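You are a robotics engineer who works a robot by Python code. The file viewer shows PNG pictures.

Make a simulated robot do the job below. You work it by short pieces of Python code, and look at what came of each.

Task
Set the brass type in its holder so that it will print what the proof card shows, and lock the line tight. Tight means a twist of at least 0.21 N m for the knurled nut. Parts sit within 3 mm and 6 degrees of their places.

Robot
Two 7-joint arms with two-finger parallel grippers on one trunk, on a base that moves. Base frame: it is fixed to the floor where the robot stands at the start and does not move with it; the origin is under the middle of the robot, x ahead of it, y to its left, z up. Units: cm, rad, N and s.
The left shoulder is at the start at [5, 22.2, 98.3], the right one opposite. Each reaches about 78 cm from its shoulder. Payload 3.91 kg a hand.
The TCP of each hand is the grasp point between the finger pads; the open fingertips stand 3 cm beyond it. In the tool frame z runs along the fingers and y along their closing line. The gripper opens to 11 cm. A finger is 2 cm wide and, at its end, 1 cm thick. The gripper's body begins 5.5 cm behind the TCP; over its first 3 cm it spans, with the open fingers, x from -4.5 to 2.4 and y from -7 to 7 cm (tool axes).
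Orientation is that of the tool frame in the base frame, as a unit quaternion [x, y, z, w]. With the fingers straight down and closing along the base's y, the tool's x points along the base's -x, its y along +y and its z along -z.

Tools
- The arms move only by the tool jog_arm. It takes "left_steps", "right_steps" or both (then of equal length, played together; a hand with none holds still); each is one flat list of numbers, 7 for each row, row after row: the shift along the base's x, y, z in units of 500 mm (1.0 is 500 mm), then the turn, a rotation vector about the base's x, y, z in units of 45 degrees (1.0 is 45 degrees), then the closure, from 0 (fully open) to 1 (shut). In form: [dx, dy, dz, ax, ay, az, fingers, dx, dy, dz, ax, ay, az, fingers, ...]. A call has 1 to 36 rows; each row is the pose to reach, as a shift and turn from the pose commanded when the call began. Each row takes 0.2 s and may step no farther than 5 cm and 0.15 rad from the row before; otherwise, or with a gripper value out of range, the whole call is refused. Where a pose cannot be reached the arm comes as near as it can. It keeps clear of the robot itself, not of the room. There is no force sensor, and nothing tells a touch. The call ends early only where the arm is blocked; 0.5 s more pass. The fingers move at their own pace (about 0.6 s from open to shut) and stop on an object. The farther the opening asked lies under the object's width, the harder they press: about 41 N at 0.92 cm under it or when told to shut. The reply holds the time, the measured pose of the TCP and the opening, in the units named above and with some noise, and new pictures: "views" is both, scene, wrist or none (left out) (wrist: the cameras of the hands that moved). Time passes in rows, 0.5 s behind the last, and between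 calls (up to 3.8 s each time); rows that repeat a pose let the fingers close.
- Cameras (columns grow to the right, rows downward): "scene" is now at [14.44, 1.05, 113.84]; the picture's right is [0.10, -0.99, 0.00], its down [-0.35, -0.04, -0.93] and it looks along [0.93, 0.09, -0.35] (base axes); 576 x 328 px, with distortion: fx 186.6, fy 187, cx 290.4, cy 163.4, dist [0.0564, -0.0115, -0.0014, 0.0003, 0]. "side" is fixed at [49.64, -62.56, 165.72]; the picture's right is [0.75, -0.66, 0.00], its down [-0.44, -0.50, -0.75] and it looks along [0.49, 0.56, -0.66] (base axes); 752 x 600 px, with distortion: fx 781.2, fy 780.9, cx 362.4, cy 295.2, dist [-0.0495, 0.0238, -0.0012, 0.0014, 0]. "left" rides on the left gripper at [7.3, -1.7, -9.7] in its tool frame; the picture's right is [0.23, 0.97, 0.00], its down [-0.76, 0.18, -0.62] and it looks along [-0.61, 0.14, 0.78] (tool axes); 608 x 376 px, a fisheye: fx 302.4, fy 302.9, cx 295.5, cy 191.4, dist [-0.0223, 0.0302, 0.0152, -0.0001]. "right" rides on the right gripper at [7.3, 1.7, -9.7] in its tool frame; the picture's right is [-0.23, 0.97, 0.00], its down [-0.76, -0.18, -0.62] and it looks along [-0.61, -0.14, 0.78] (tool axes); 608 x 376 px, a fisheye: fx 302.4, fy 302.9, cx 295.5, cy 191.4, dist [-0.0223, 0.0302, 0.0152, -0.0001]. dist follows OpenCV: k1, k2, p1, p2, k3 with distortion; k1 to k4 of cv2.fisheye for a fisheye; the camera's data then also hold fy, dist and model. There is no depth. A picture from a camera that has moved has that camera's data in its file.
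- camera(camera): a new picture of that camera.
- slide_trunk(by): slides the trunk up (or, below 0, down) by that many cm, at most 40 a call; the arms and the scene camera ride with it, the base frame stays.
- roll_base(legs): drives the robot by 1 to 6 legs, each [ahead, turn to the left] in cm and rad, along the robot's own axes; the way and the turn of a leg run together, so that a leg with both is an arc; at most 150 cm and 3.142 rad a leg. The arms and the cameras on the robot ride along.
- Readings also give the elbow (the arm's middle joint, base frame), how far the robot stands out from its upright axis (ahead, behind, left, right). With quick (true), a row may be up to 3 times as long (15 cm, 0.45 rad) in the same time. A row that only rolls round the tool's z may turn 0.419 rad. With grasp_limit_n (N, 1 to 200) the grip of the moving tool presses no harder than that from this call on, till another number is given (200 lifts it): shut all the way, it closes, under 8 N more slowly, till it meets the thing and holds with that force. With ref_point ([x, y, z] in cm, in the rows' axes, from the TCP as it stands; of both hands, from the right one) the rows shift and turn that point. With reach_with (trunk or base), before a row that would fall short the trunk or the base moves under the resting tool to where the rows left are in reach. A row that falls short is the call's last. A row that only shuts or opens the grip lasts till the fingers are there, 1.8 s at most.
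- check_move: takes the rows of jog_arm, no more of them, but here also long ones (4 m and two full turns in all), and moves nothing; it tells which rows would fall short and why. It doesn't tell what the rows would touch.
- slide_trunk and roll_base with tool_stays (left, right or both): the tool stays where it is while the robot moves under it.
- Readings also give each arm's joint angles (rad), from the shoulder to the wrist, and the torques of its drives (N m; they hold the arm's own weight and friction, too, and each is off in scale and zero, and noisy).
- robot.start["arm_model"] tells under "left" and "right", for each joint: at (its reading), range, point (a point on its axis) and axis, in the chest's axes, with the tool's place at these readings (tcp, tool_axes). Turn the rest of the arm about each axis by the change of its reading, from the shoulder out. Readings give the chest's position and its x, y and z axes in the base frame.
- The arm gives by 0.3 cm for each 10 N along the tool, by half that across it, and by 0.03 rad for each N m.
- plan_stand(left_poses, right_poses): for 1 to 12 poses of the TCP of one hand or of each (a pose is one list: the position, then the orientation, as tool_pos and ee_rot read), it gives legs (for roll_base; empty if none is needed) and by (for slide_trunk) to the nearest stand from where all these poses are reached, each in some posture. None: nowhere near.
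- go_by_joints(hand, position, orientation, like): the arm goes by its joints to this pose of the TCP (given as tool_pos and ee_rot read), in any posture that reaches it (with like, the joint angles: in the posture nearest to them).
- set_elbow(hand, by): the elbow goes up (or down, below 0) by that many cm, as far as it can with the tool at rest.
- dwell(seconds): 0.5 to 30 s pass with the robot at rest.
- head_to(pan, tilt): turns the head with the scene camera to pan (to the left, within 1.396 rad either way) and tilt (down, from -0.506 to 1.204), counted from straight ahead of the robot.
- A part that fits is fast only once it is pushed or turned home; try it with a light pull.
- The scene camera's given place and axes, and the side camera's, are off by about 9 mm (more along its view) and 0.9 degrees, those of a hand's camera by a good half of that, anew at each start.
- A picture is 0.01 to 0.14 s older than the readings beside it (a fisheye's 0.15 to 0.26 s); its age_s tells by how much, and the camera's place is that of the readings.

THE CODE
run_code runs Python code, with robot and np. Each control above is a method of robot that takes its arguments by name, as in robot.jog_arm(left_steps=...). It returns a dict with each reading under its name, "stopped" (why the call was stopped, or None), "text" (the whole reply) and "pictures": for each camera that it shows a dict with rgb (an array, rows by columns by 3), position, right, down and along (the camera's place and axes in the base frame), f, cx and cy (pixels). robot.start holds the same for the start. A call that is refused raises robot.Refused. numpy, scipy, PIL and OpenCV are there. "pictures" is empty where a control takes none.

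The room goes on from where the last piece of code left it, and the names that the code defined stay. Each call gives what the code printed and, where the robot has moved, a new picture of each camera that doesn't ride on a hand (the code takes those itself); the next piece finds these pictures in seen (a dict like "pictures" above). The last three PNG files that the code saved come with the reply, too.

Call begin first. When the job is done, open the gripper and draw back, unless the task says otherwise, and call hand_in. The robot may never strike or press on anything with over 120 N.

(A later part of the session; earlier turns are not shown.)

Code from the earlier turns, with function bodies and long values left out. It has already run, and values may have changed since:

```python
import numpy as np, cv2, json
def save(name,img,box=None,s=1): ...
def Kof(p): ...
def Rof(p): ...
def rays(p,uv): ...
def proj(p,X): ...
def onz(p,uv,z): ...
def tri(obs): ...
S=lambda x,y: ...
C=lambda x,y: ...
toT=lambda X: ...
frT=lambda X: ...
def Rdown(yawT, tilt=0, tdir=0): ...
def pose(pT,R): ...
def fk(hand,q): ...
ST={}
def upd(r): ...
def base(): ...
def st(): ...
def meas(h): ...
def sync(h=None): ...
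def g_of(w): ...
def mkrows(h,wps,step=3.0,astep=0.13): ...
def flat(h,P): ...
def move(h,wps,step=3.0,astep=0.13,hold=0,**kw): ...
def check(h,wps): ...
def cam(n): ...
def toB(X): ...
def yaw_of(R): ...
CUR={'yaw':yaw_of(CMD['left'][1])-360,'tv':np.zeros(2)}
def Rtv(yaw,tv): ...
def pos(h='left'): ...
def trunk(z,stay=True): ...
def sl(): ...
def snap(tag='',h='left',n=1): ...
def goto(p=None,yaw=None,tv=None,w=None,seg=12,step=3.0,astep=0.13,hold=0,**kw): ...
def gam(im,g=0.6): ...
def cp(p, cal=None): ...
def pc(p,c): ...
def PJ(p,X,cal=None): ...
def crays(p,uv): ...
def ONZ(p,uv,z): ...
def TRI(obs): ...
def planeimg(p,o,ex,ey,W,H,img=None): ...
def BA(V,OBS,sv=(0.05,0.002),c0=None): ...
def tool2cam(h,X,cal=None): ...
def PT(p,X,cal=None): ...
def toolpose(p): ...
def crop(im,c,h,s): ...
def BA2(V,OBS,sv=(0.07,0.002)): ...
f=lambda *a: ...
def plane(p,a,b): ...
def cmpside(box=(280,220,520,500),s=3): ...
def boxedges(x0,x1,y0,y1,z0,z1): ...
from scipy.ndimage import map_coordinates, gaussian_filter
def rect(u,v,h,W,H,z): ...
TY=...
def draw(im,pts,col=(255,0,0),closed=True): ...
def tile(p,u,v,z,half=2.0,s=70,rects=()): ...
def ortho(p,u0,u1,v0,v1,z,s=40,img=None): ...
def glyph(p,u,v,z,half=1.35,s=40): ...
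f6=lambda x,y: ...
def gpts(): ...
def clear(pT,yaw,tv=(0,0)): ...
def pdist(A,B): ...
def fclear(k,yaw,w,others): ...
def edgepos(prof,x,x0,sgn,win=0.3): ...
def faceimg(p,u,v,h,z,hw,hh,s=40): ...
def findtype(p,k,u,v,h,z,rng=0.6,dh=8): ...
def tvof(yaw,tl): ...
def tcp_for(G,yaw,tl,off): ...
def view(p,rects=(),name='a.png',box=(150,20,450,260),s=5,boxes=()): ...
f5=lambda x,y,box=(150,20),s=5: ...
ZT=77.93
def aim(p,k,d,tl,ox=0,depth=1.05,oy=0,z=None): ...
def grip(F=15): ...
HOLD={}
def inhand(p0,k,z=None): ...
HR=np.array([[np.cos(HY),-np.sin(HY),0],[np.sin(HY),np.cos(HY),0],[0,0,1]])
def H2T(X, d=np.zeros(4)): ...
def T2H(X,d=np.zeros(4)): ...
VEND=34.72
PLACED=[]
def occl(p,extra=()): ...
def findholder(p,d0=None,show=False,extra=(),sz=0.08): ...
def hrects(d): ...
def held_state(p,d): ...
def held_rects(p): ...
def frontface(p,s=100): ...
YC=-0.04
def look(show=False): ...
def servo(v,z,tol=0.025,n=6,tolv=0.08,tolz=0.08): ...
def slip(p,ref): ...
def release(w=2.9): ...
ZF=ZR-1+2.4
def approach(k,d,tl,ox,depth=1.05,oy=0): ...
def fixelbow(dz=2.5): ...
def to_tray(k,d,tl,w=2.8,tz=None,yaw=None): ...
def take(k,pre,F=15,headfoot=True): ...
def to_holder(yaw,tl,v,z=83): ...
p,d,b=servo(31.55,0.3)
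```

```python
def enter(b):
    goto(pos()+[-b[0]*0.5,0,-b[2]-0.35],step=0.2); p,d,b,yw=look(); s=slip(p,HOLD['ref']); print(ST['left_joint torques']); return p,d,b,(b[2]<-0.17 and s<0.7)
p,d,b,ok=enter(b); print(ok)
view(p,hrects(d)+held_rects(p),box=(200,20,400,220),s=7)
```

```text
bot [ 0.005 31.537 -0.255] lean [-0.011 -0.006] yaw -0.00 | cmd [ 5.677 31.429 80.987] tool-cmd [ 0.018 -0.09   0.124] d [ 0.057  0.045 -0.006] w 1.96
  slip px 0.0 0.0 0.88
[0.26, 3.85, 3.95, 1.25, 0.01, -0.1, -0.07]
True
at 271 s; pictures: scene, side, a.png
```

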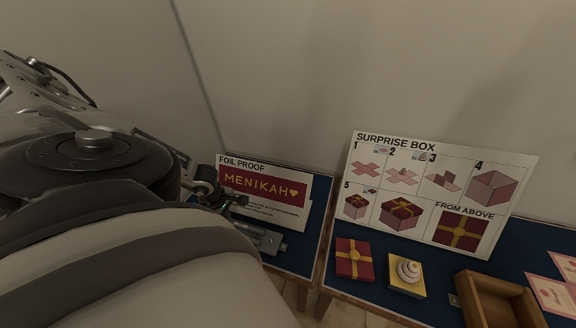

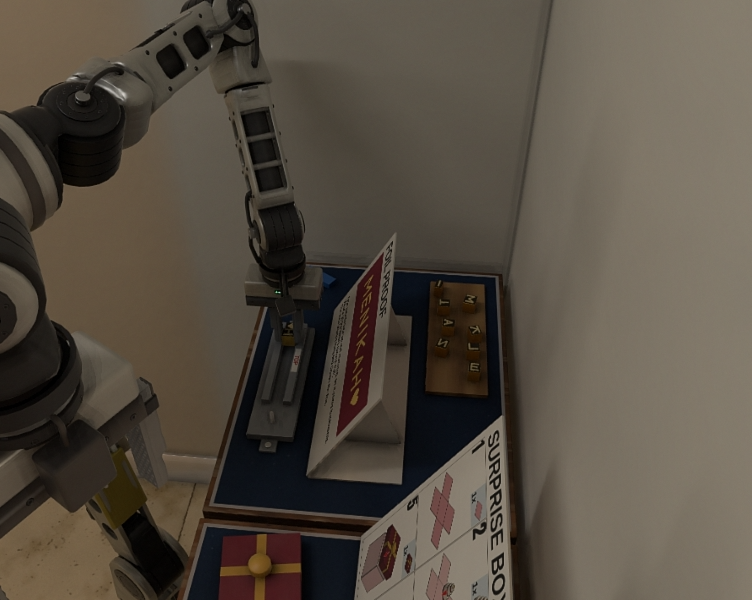

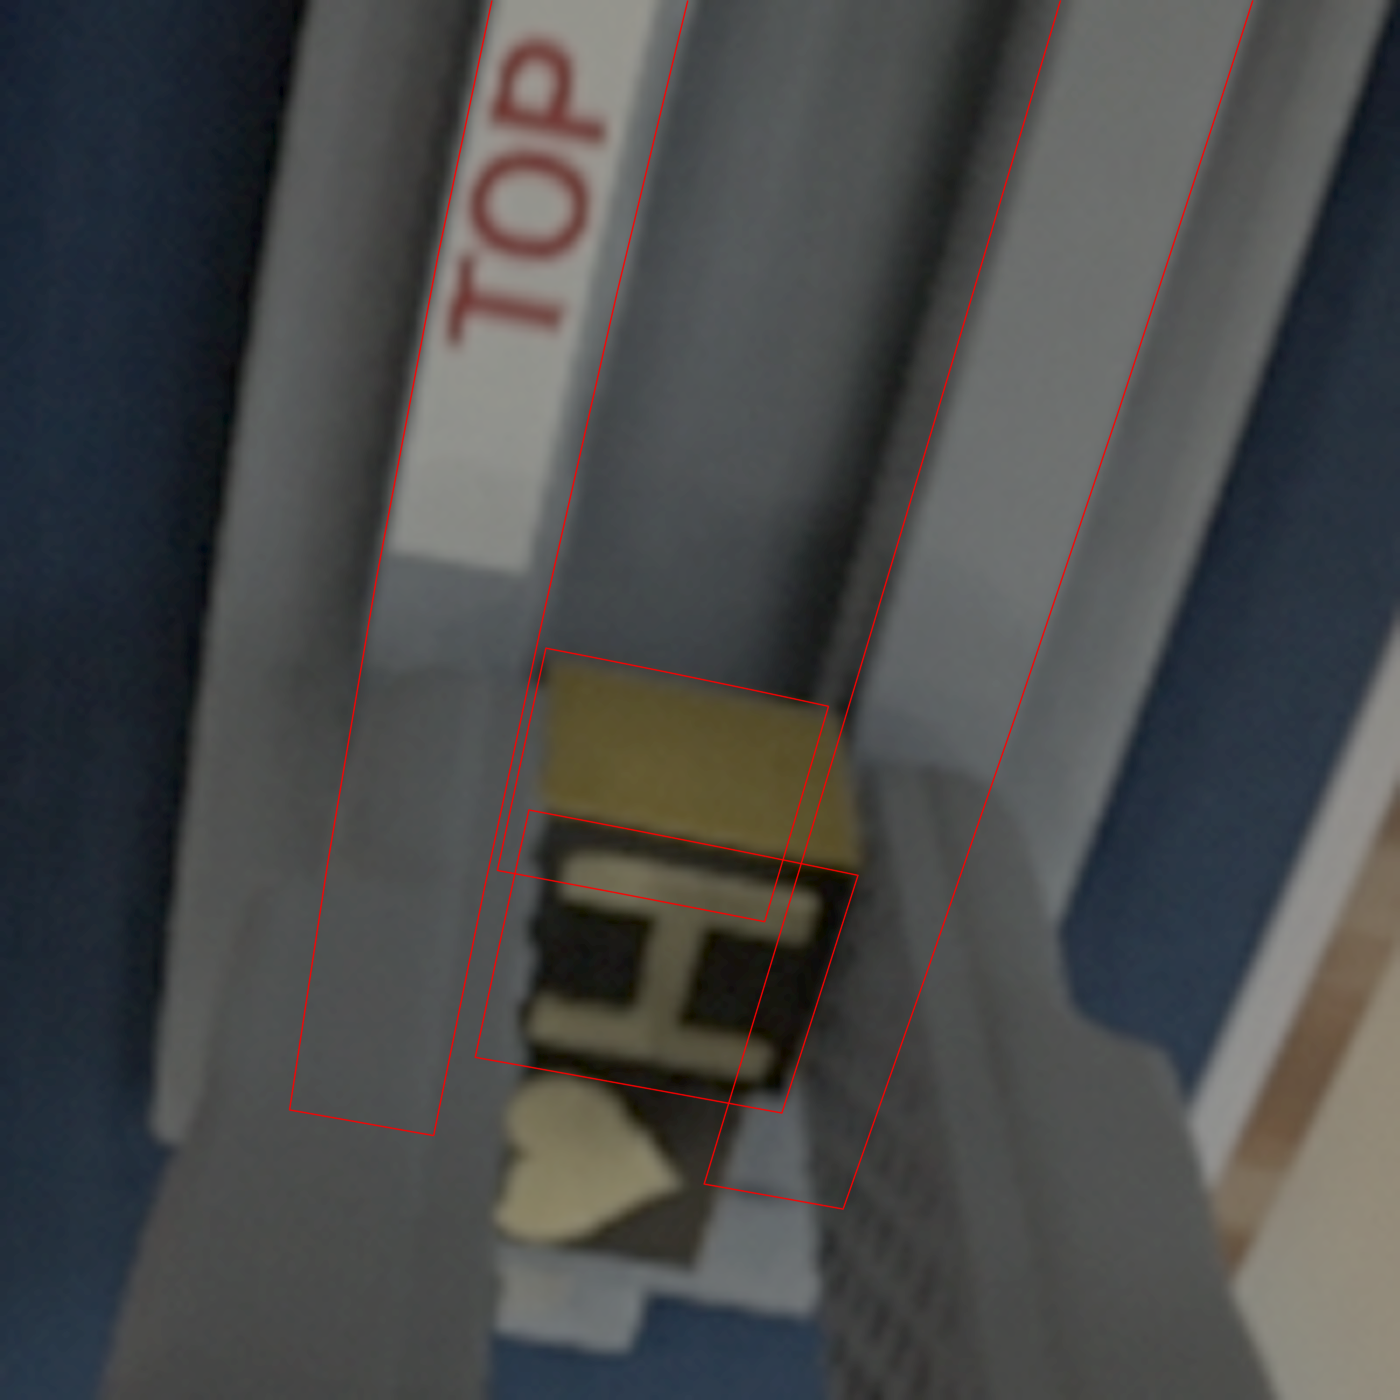

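```python
def seat(b,over=0.15):
    k=HOLD['k']; W=TY[k][3]; vt=PLACED[-1][1]-W/2
    goto(pos()+[-b[0]*0.5,0,-0.82-b[2]],step=0.2); p,d,b,yw=look()
    goto(pos()+HR@[-b[0]*0.5,vt+over-b[1],0],step=0.2); p,d,b,yw=look(); slip(p,HOLD['ref']); print(ST['left_joint torques'])
    goto(pos()+[0,-0.05,-1.0-b[2]],step=0.15); p,d,b,yw=look(); slip(p,HOLD['ref']); print(ST['left_joint torques'])
    return p,d,b
def finish(w=2.9):
    k=HOLD['k']; W=TY[k][3]; release(w); p1=snap('rel',n=1); slip(p1,HOLD['ref']); HOLD.clear(); PLACED.append((k,PLACED[-1][1]-W))
    goto(pos()+[0,0,3],step=0.7); return inspect()
def inspect(v=None):
    if v is not None or abs(CUR['yaw']+90)>3:
        goto([7,None,86],step=2); goto(yaw=-90,tv=(0,0),w=6)
    goto([5.7,PLACED[-1][1]+1.5 if v is None else v,83.3],w=7,step=1.5)
    p=snap('chk',n=3); d=findholder(p,show=True,sz=0.05); rs=[]; prev=VEND
    for k,vn in PLACED:
        c=H2T([0,vn+TY[k][3]/2,1.4],d)[0]; r_=findtype(p,k,c[0],c[1],0,c[2]); print(k,T2H([r_[0],r_[1],c[2]],d)[0,:2],'exp',round(vn+TY[k][3]/2,2),'yaw %.1f score %.2f'%r_[2:])
    save('a.png',gam(ortho(p,2.2,9.2,max(PLACED[-1][1]-4,12),36.5,ZF+d[2],90))); return p,d
p,d,b=seat(b); view(p,hrects(d)+held_rects(p),name='b.png',box=(220,70,380,230),s=6)
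p,d=finish()
```

```text
bot [ 0.055 31.601 -0.893] lean [-0.007 -0.001] yaw -0.00 | cmd [ 5.674 31.429 80.422] tool-cmd [-0.127 -0.062 -0.022] d [-0.141 -0.    -0.08 ] w 1.96
  bot [ 0.072 31.955 -0.841] lean [-0.001  0.006] yaw 0.13 | cmd [ 5.644 31.998 80.422] tool-cmd [-0.045 -0.23   0.083] d [-0.127  0.035 -0.028] w 1.96
  slip px 0.0 0.0 0.87
[0.42, 4.53, 4.1, -0.12, -0.27, 0.16, -0.11]
  bot [ 0.065 31.93  -0.894] lean [-0.009  0.009] yaw 0.28 | cmd [ 5.644 31.948 80.263] tool-cmd [ 0.019 -0.092  0.276] d [-0.062  0.142  0.059] w 1.96
  slip px 0.0 0.0 0.86
[0.16, 4.65, 3.21, -0.14, -0.13, 0.4, -0.08]
  slip px -0.4 -2.4 0.75
  holder d [ 0.04   0.025 -0.08 ] yaw -0.15 {'labL': (0.0, 1), 'plate-1': (-0.02, 6), 'plate1': (0.01, 5), 'rail-1': (-0.07, 4), 'rail-2': (-0.0, 6), 'rail2': (-0.01, 4)}
heart [ 0.015 33.732] exp 33.82 yaw 4.2 score 0.95
H [ 0.005 31.926] exp 32.02 yaw -0.3 score 0.98
at 282 s; pictures: scene, side, b.png, a.png
```

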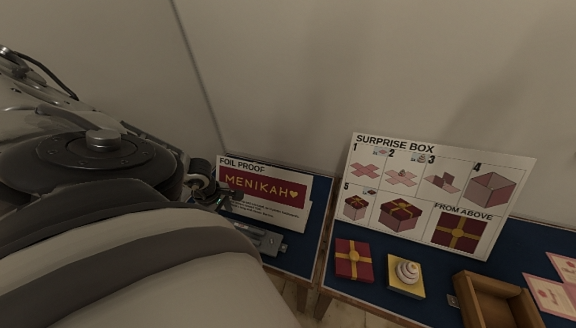

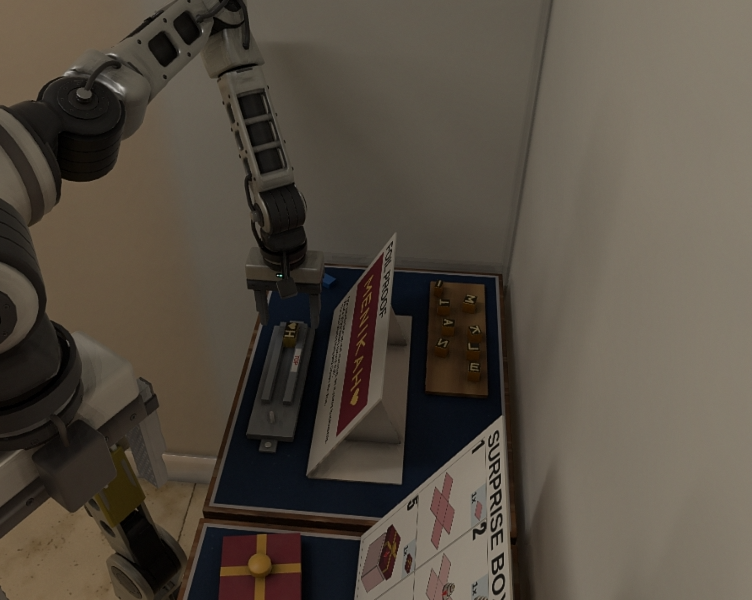

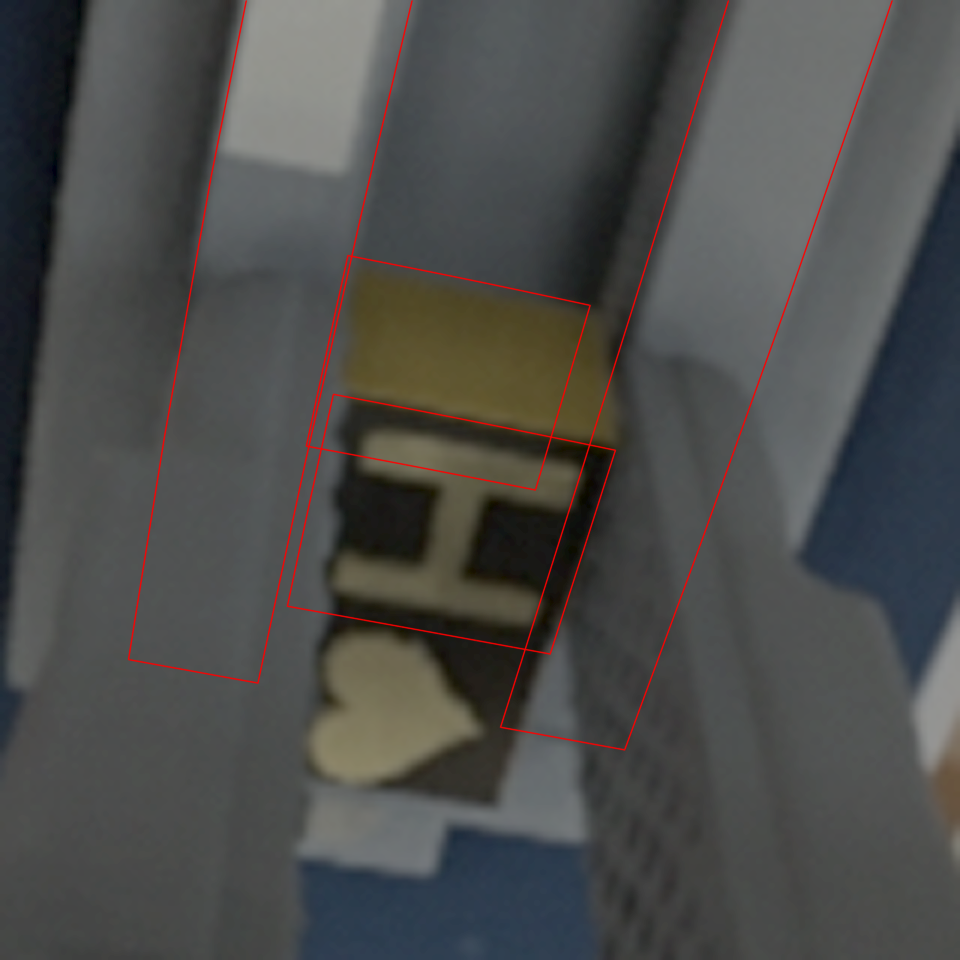

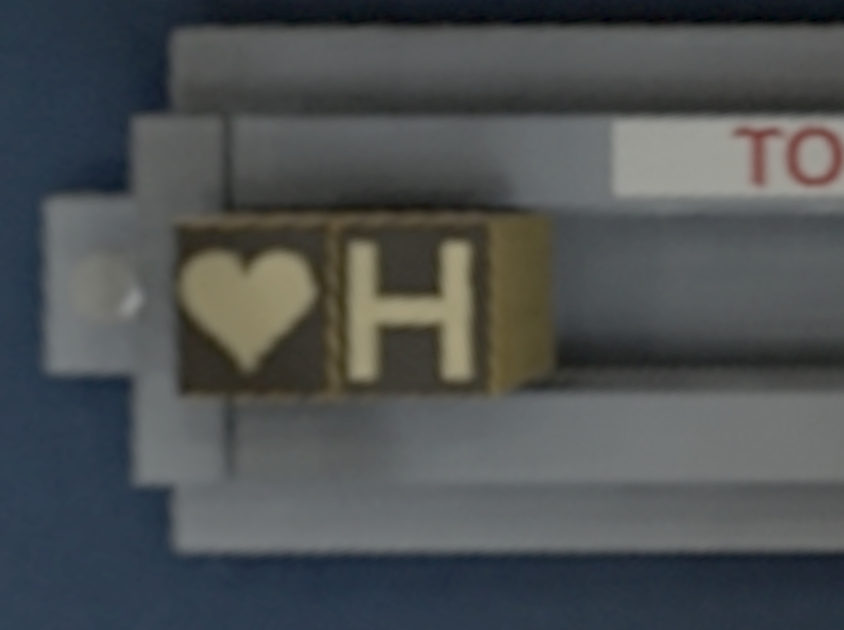

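```python
PLACED[:]=[('heart',32.85),('H',31.05)]
to_tray('A',-90,0); p=approach('A',-90,0,-0.2)
```

```text
[30.841 37.693 79.88 ] {'back': 4.3, 'left': 12.2, 'card': 2.6}
tcp [ 31.276  37.651 101.68 ] yaw -91.0 z [ 0.    -0.004 -1.   ] w 2.79 elb [  3.1  42.8 123.4] q [1.19, 1.627, -1.297, 1.332, -1.522, 1.471, -1.354] chest 122.84
A at [30.83 37.9  -1.66  0.96] target [30.824 37.698 79.88 ] yaw -91.7 tool-cmd [-0.017  0.047  0.085] {'back': 4.3, 'left': 12.2, 'card': 2.6}
A at [30.75 37.88 -1.15  0.95] target [30.748 37.682 79.88 ] yaw -91.2 tool-cmd [-0.093  0.074  0.101] {'back': 4.4, 'left': 12.3, 'card': 2.5}
A at [30.87 37.8  -1.15  0.96] target [30.869 37.597 79.88 ] yaw -91.1 tool-cmd [-0.047 -0.102  0.232] {'back': 4.3, 'left': 12.3, 'card': 2.6}
tcp [30.731 37.638 79.78 ] yaw -91.0 z [ 0.004 -0.001 -1.   ] w 2.79 elb [  7.8  37.8 116.4] q [0.799, 1.311, -1.506, 0.97, -1.304, 0.902, -1.499] chest 122.84
miss in tool axes [-0.071 -0.101  0.162]
at 299 s; pictures: scene, side, a.png
```

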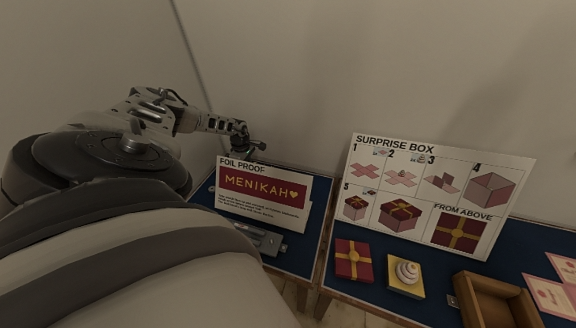

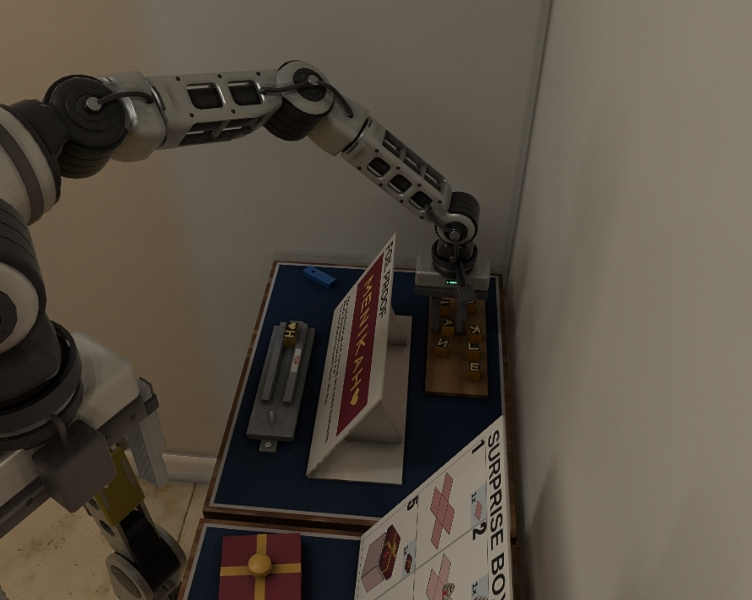

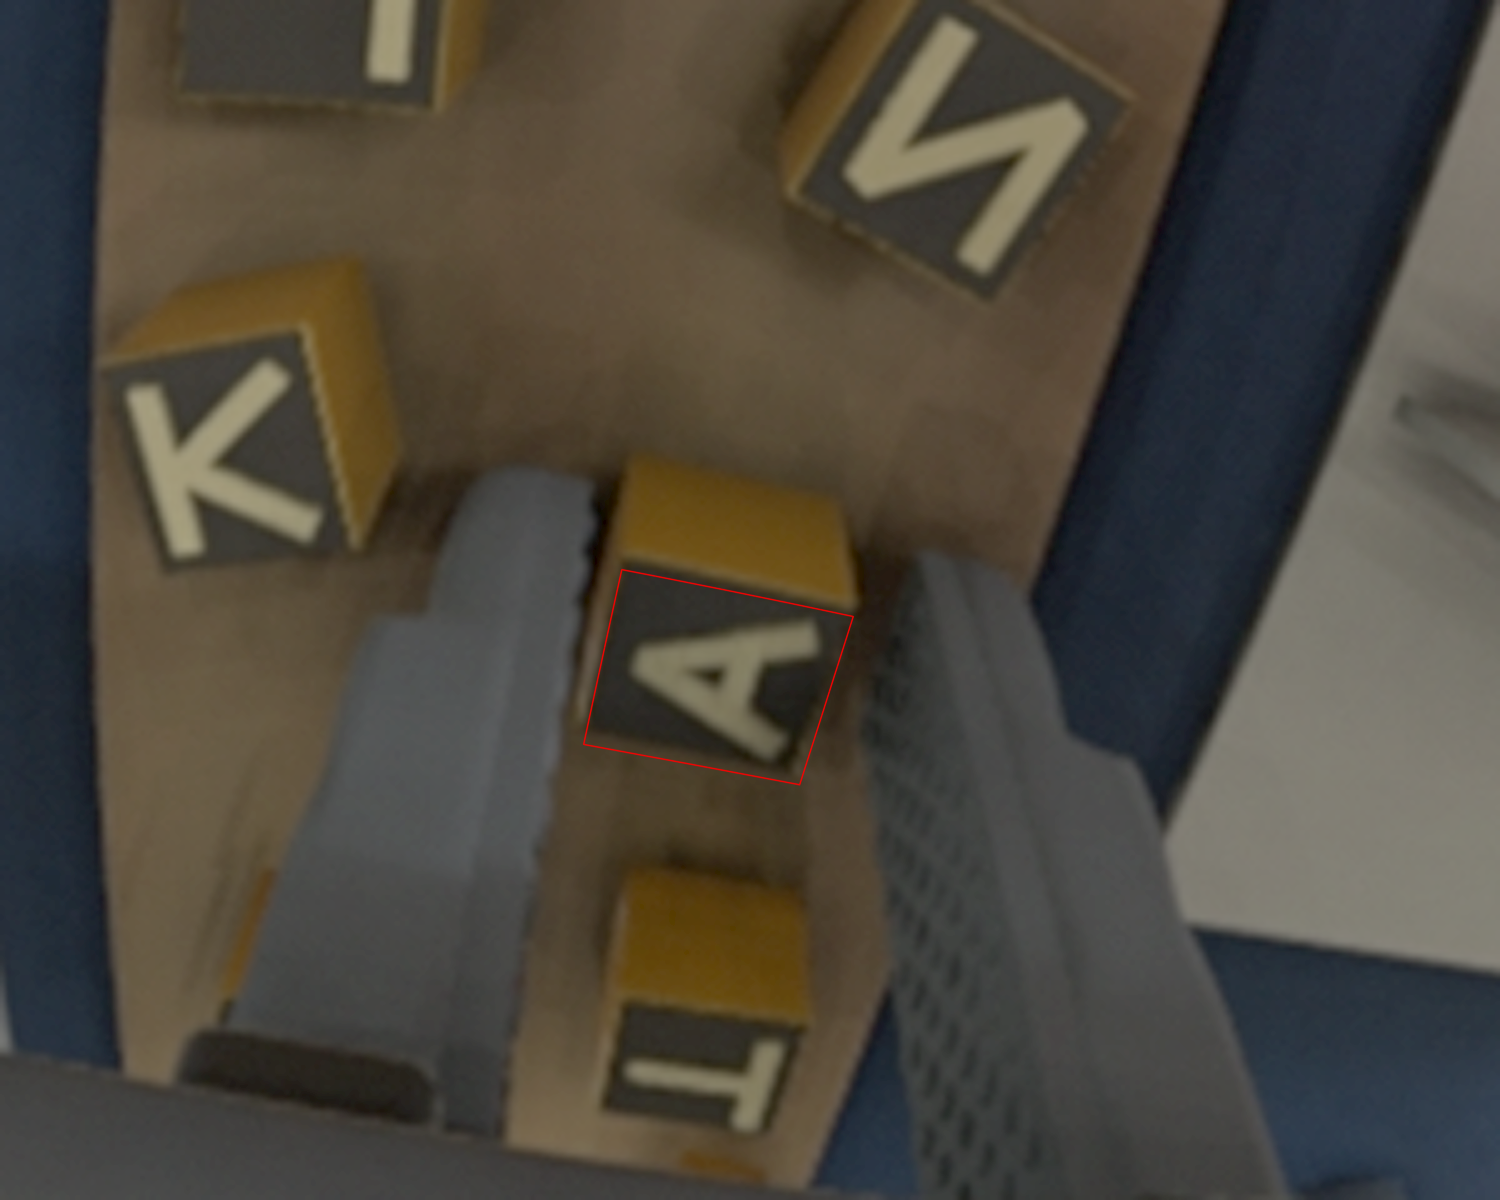

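```python
p=take('A',p); view(p,held_rects(p),name='b.png',box=(220,70,380,220),s=5)
vt=PLACED[-1][1]-0.9
to_holder(-90,0,vt-0.7)
p,d,b=servo(vt-0.5,0.3,tol=0.035,tolv=0.15,tolz=0.12); slip(p,HOLD['ref'])
if abs(b[0])<0.06:
    p,d,b,ok=enter(b); print(ok)
view(p,hrects(d)+held_rects(p),box=(200,20,400,220),s=6)
```

```text
width 1.96
in hand top [-0.273 -0.097  2.111] bot [-0.276 -0.091  4.511] head axis [ 0.005 -1.     0.002] score 0.96
  slip px 0.0 0.0 0.97
tcp [ 5.58  29.566 83.13 ] yaw -90.0 z [ 0.002 -0.001 -1.   ] w 1.96 elb [ -3.2  45.4 124.5] q [1.182, 1.845, -2.211, 2.185, -2.229, 0.721, -0.435] chest 123.28
  holder d [ 0.027 -0.001  0.015] yaw -0.22 {'labR': (0.0, 1), 'plate-1': (-0.02, 4), 'plate1': (0.01, 4), 'rail-1': (-0.07, 5), 'rail-2': (-0.0, 6)}
  bot [-0.006 29.685  1.611] lean [-0.007 -0.004] yaw -0.08 | cmd [ 5.68 29.45 83.  ] tool-cmd [-0.017 -0.045  0.207] d [ 0.027 -0.001  0.015] w 1.96
  bot [ 0.035 29.63   0.252] lean [-0.006 -0.002] yaw -0.08 | cmd [ 5.686 29.45  81.689] tool-cmd [-0.007 -0.068  0.164] d [-0.001  0.027  0.019] w 1.96
  slip px 0.0 -1.0 0.7
  bot [ 0.006 29.604 -0.425] lean [-0.009  0.003] yaw -0.02 | cmd [ 5.668 29.45  81.087] tool-cmd [-0.064 -0.05   0.125] d [-0.046  0.062  0.055] w 1.96
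  slip px 0.0 -0.2 0.93
[1.13, 3.74, 3.58, 1.57, -0.01, -0.09, -0.04]
True
at 321 s; pictures: scene, side, b.png, a.png
```

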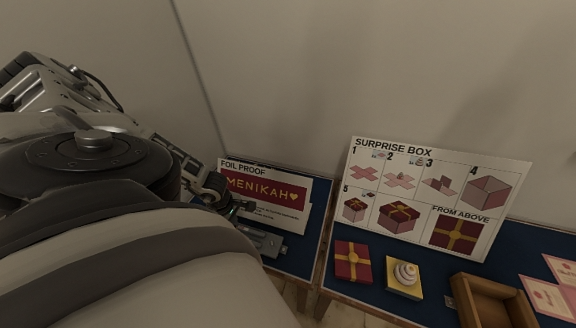

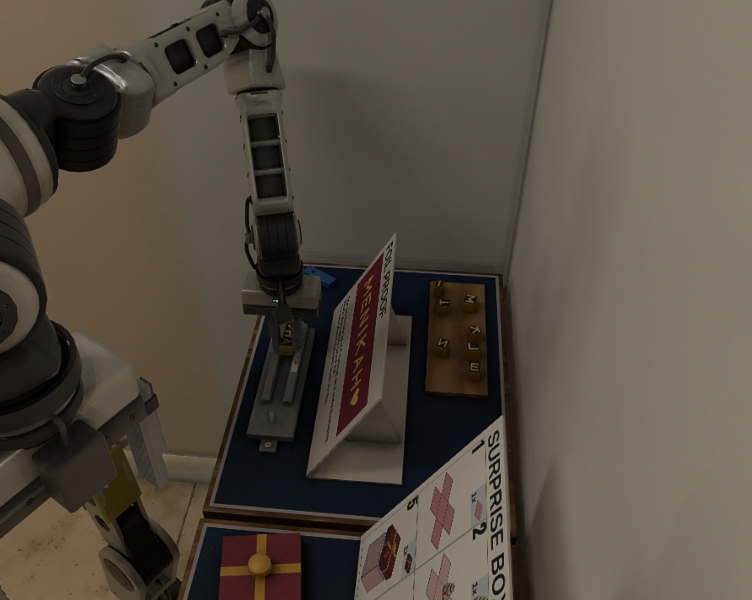

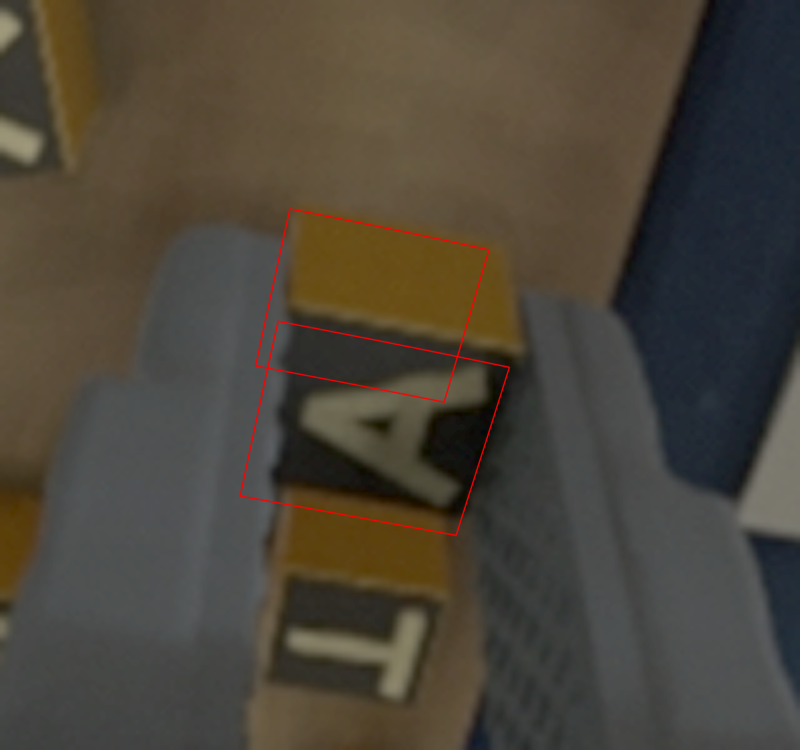

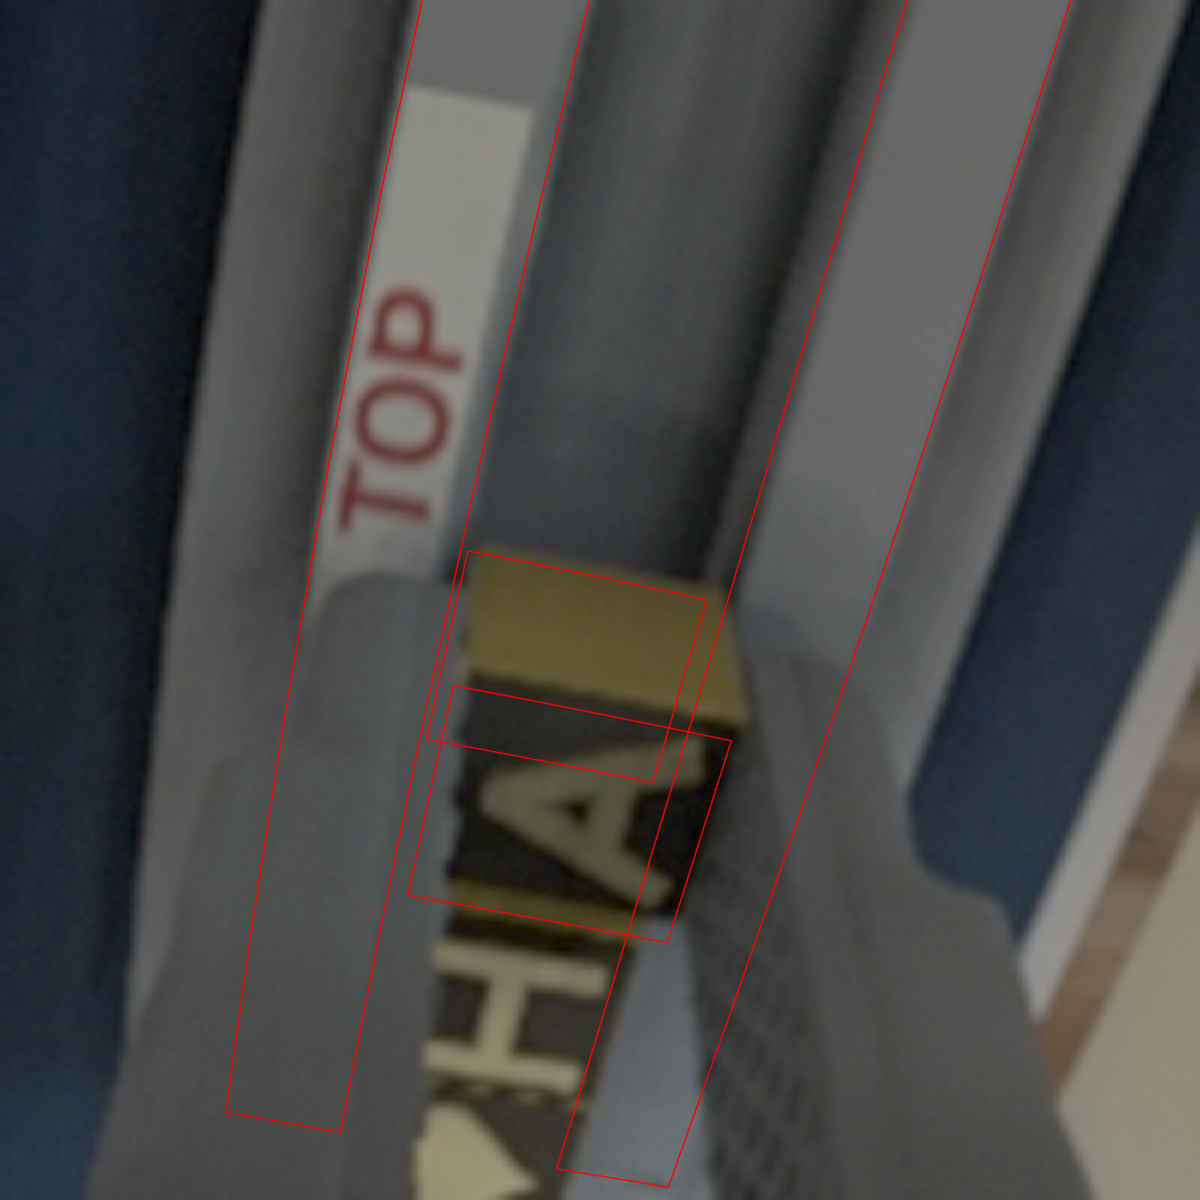

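```python
def refine_hand(p):
    # shift along tool x so that the model's top front edge meets the brass/dark border
    for it in range(2):
        im,ys,zs=frontface(p); ch=(im[...,0].astype(float)-im[...,2])[:,90:210].mean(1); g=np.gradient(gaussian_filter(ch,3)); m=(zs>1.7)&(zs<2.95)
        zt=zs[m][np.argmin(g[m])]; dx=(2.42-zt)*0.5
        for a in('top','bot'): HOLD[a][0]+=dx
        print('  front top edge at',round(zt,2),'dx',round(dx,3))
    print('  top',HOLD['top'])
refine_hand(p); b=held_state(p,d)[0]
p,d,b=seat(b,0.12); view(p,hrects(d)+held_rects(p),name='b.png',box=(220,70,380,230),s=6)
p,d=finish()
```

```text
front top edge at 2.13 dx 0.145
  front top edge at 2.41 dx 0.005
  top [-0.123 -0.04   2.111]
  bot [ 0.018 29.412 -0.749] lean [-0.007 -0.   ] yaw -0.12 | cmd [ 5.665 29.45  80.692] tool-cmd [-0.087  0.013  0.104] d [-0.083  0.172 -0.036] w 1.96
  bot [ 0.019 30.158 -0.722] lean [-0.01  0.01] yaw -0.10 | cmd [ 5.653 30.308 80.692] tool-cmd [ 0.09  -0.231  0.177] d [0.086 0.021 0.009] w 1.96
  slip px 0.2 0.0 0.93
[-0.07, 4.37, 2.62, 0.55, 0.0, 0.42, -0.05]
  bot [ 0.026 30.15  -0.965] lean [-0.011  0.009] yaw -0.33 | cmd [ 5.653 30.258 80.414] tool-cmd [ 0.033 -0.121  0.098] d [ 0.033  0.092 -0.104] w 1.96
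  slip px 0.2 0.0 0.94
[0.09, 4.08, 2.51, 0.43, -0.03, 0.43, -0.06]
  slip px -0.6 -4.8 0.87
  holder d [0.047 0.129 0.027] yaw -0.28 {'labL': (0.0, 1), 'plate-1': (-0.01, 7), 'plate1': (0.02, 6), 'rail-1': (-0.06, 4), 'rail-2': (0.0, 8), 'rail2': (-0.02, 4)}
heart [-0.002 33.714] exp 33.75 yaw 3.4 score 0.94
H [ 0.008 31.917] exp 31.95 yaw -0.5 score 0.97
A [-0.046 30.08 ] exp 30.15 yaw 2.1 score 0.98
at 331 s; pictures: scene, side, b.png, a.png
```

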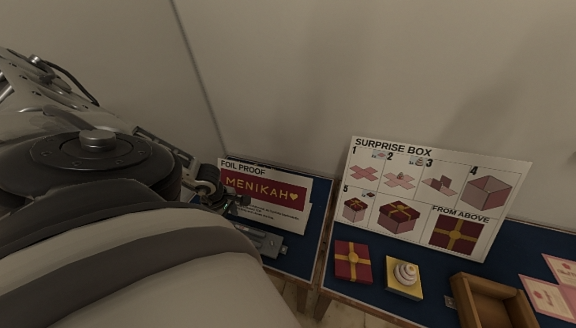

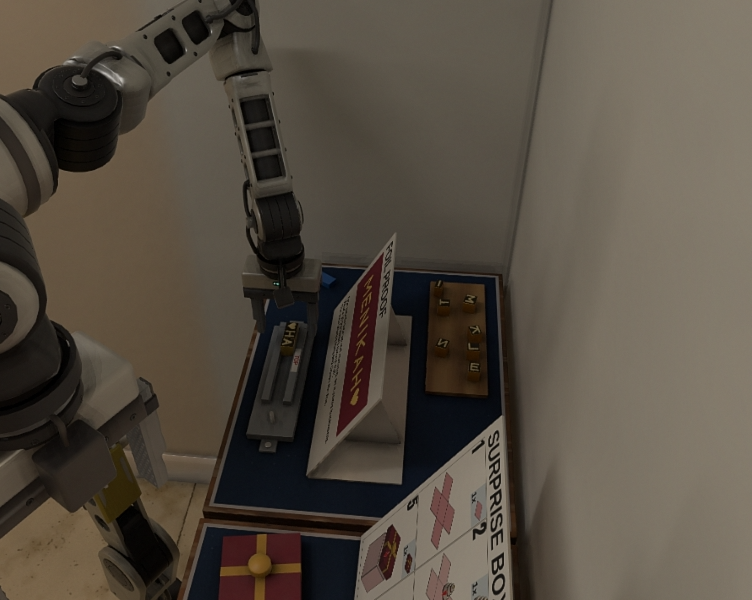

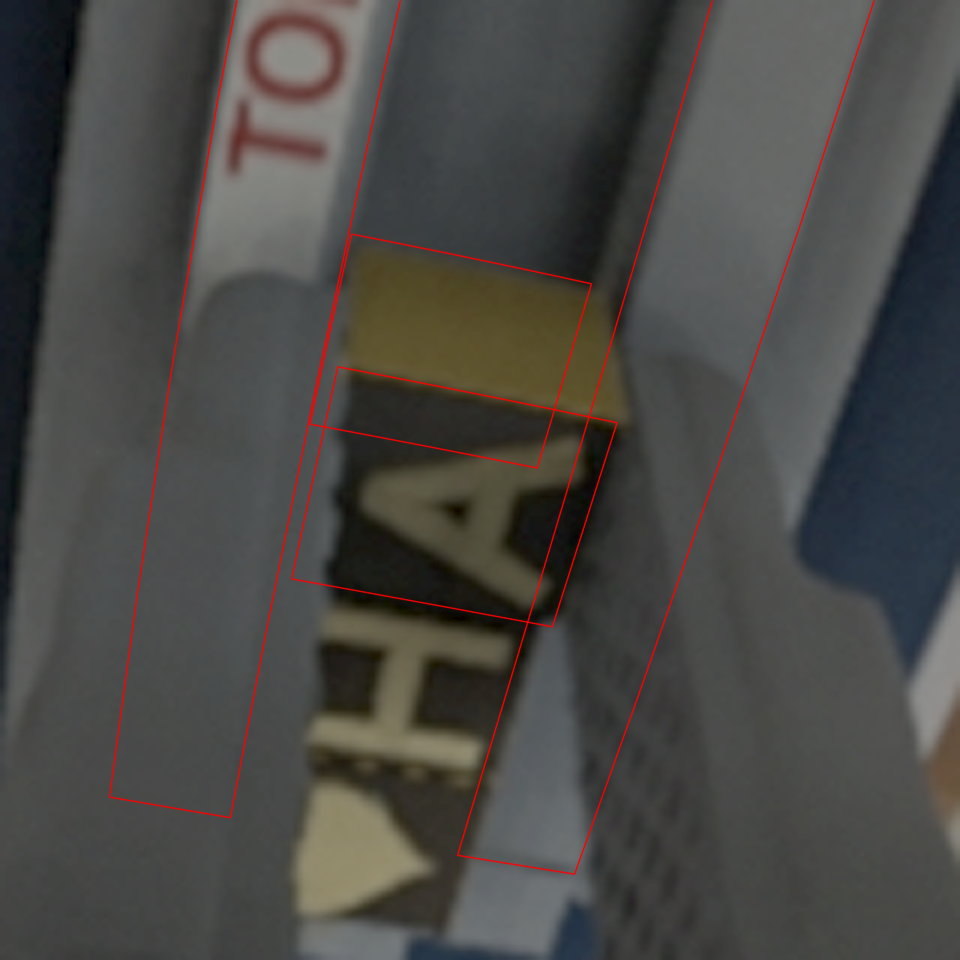

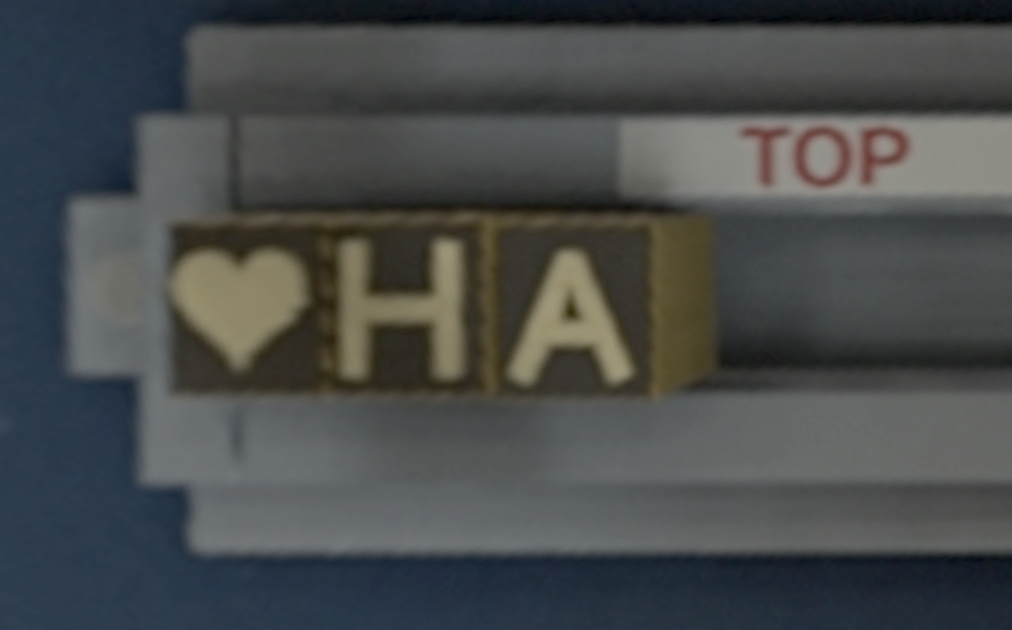

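```python
PLACED[-1]=('A',29.22)
to_tray('K',90,-4,w=2.7,tz=112,yaw=-162); p=approach('K',90,-4,0.2)
```

```text
[34.999 36.36  79.874] {'back': 1.8, 'left': 12.6, 'card': 2.5}
tcp [ 34.583  36.391 101.57 ] yaw -161.9 z [ 0.064  0.015 -0.998] w 2.72 elb [  5.   41.1 123.2] q [1.243, 1.534, -1.337, 1.253, -1.583, 1.419, -2.58] chest 123.65
K at [ 35.43  36.43 107.9    0.98] target [35.457 36.438 79.958] yaw -162.1 tool-cmd [ 0.17  -0.139  0.052] {'back': 1.3, 'left': 12.5, 'card': 2.9}
K at [ 35.34  36.56 107.81   0.98] target [35.363 36.565 79.958] yaw -162.2 tool-cmd [ 0.053 -0.014 -0.018] {'back': 1.4, 'left': 12.4, 'card': 2.8}
K at [ 35.13  36.45 107.85   0.98] target [35.155 36.455 79.958] yaw -162.2 tool-cmd [-0.168 -0.085 -0.188] {'back': 1.6, 'left': 12.5, 'card': 2.6}
tcp [35.285 36.558 79.88 ] yaw -161.9 z [ 0.066  0.023 -0.998] w 2.72 elb [  7.6  39.  109.4] q [1.091, 1.405, -1.497, 1.086, -1.487, 1.121, -2.628] chest 112.56
miss in tool axes [ 0.002 -0.032 -0.176]
at 349 s; pictures: scene, side, a.png
```

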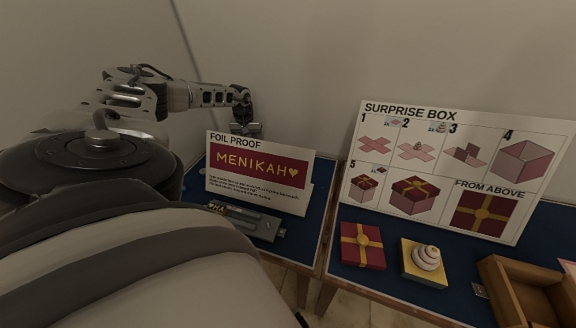

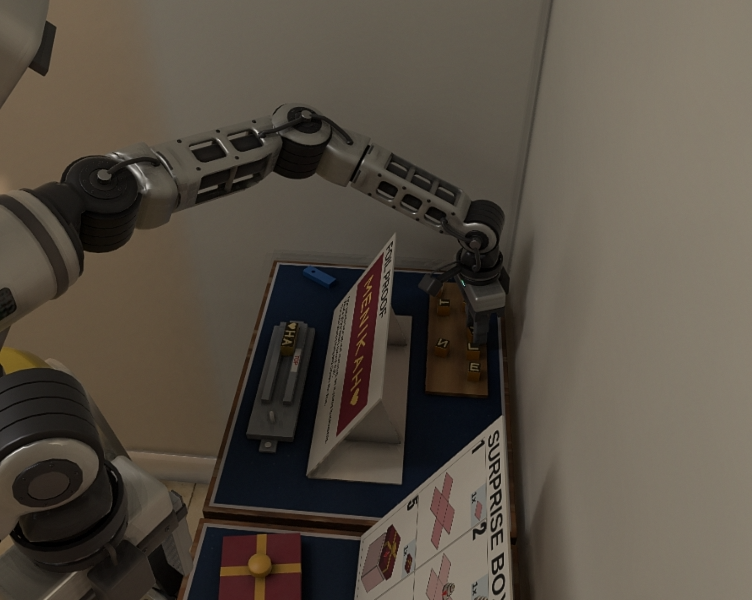

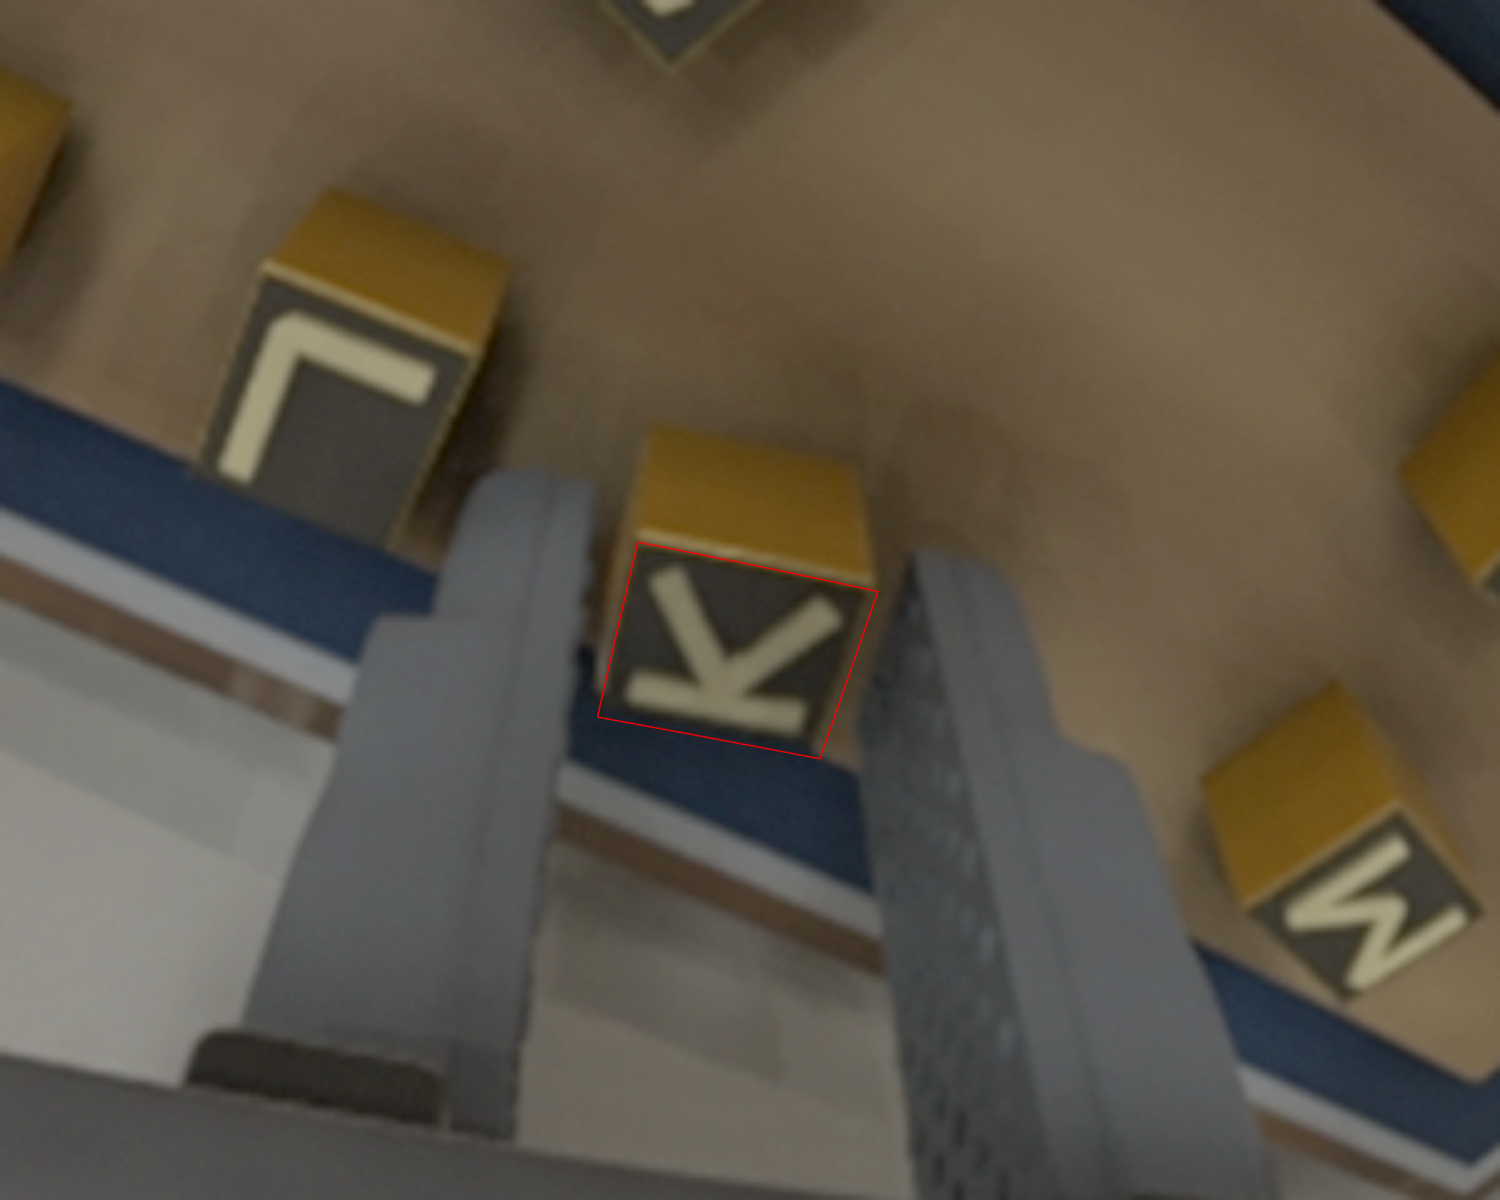

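```python
goto(pos()+[0,0,0.13]); p=snap('pre',n=2); aim(p,'K',90,-4,0.2)
p=take('K',p); refine_hand(p); view(p,held_rects(p),name='b.png',box=(220,70,380,220),s=5)
vt=PLACED[-1][1]-0.9
to_holder(90,-4,vt-0.7)
p,d,b=servo(vt-0.6,0.3,tol=0.035,tolv=0.15,tolz=0.12); slip(p,HOLD['ref'])
view(p,hrects(d)+held_rects(p),box=(200,0,400,220),s=6)
```

```text
K at [ 35.32  36.49 107.92   0.97] target [35.352 36.496 79.958] yaw -162.1 tool-cmd [-0.047 -0.085 -0.069] {'back': 1.4, 'left': 12.5, 'card': 2.8}
width 1.95
in hand top [ 0.107 -0.023  2.099] bot [ 0.278 -0.029  4.492] head axis [-0.002  1.     0.003] score 0.97
  slip px 0.0 0.0 0.98
  front top edge at 2.36 dx 0.03
  front top edge at 2.41 dx 0.005
  top [ 0.142 -0.04   2.099]
tcp [ 5.518 27.562 82.93 ] yaw 90.0 z [-0.    -0.066 -0.998] w 1.95 elb [ -4.8  45.7 122.9] q [1.14, 1.904, -2.096, 2.26, -2.124, 0.735, 2.632] chest 120.51
  holder d [ 0.01  -0.042 -0.07 ] yaw -0.75 {'end': (0.0, 1), 'plate-1': (-0.01, 4), 'plate1': (0.01, 4), 'rail-2': (-0.02, 5), 'rail1': (0.08, 4), 'rail2': (0.02, 5)}
  bot [-0.115 27.729  1.59 ] lean [ 0.007 -0.008] yaw 0.43 | cmd [ 5.68 27.62 83.  ] tool-cmd [-0.031  0.059  0.094] d [ 0.01  -0.042 -0.07 ] w 1.95
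  bot [ 0.032 27.637  0.434] lean [ 0.005 -0.012] yaw 0.84 | cmd [ 5.795 27.62  81.71 ] tool-cmd [-0.05   0.     0.192] d [-0.041  0.001 -0.106] w 1.95
  bot [-0.01  27.621  0.274] lean [ 0.006 -0.013] yaw -0.18 | cmd [ 5.763 27.703 81.576] tool-cmd [ 0.132 -0.103  0.083] d [ 0.151 -0.002 -0.189] w 1.95
  slip px 0.4 -0.4 0.75
at 380 s; pictures: scene, side, b.png, a.png
```

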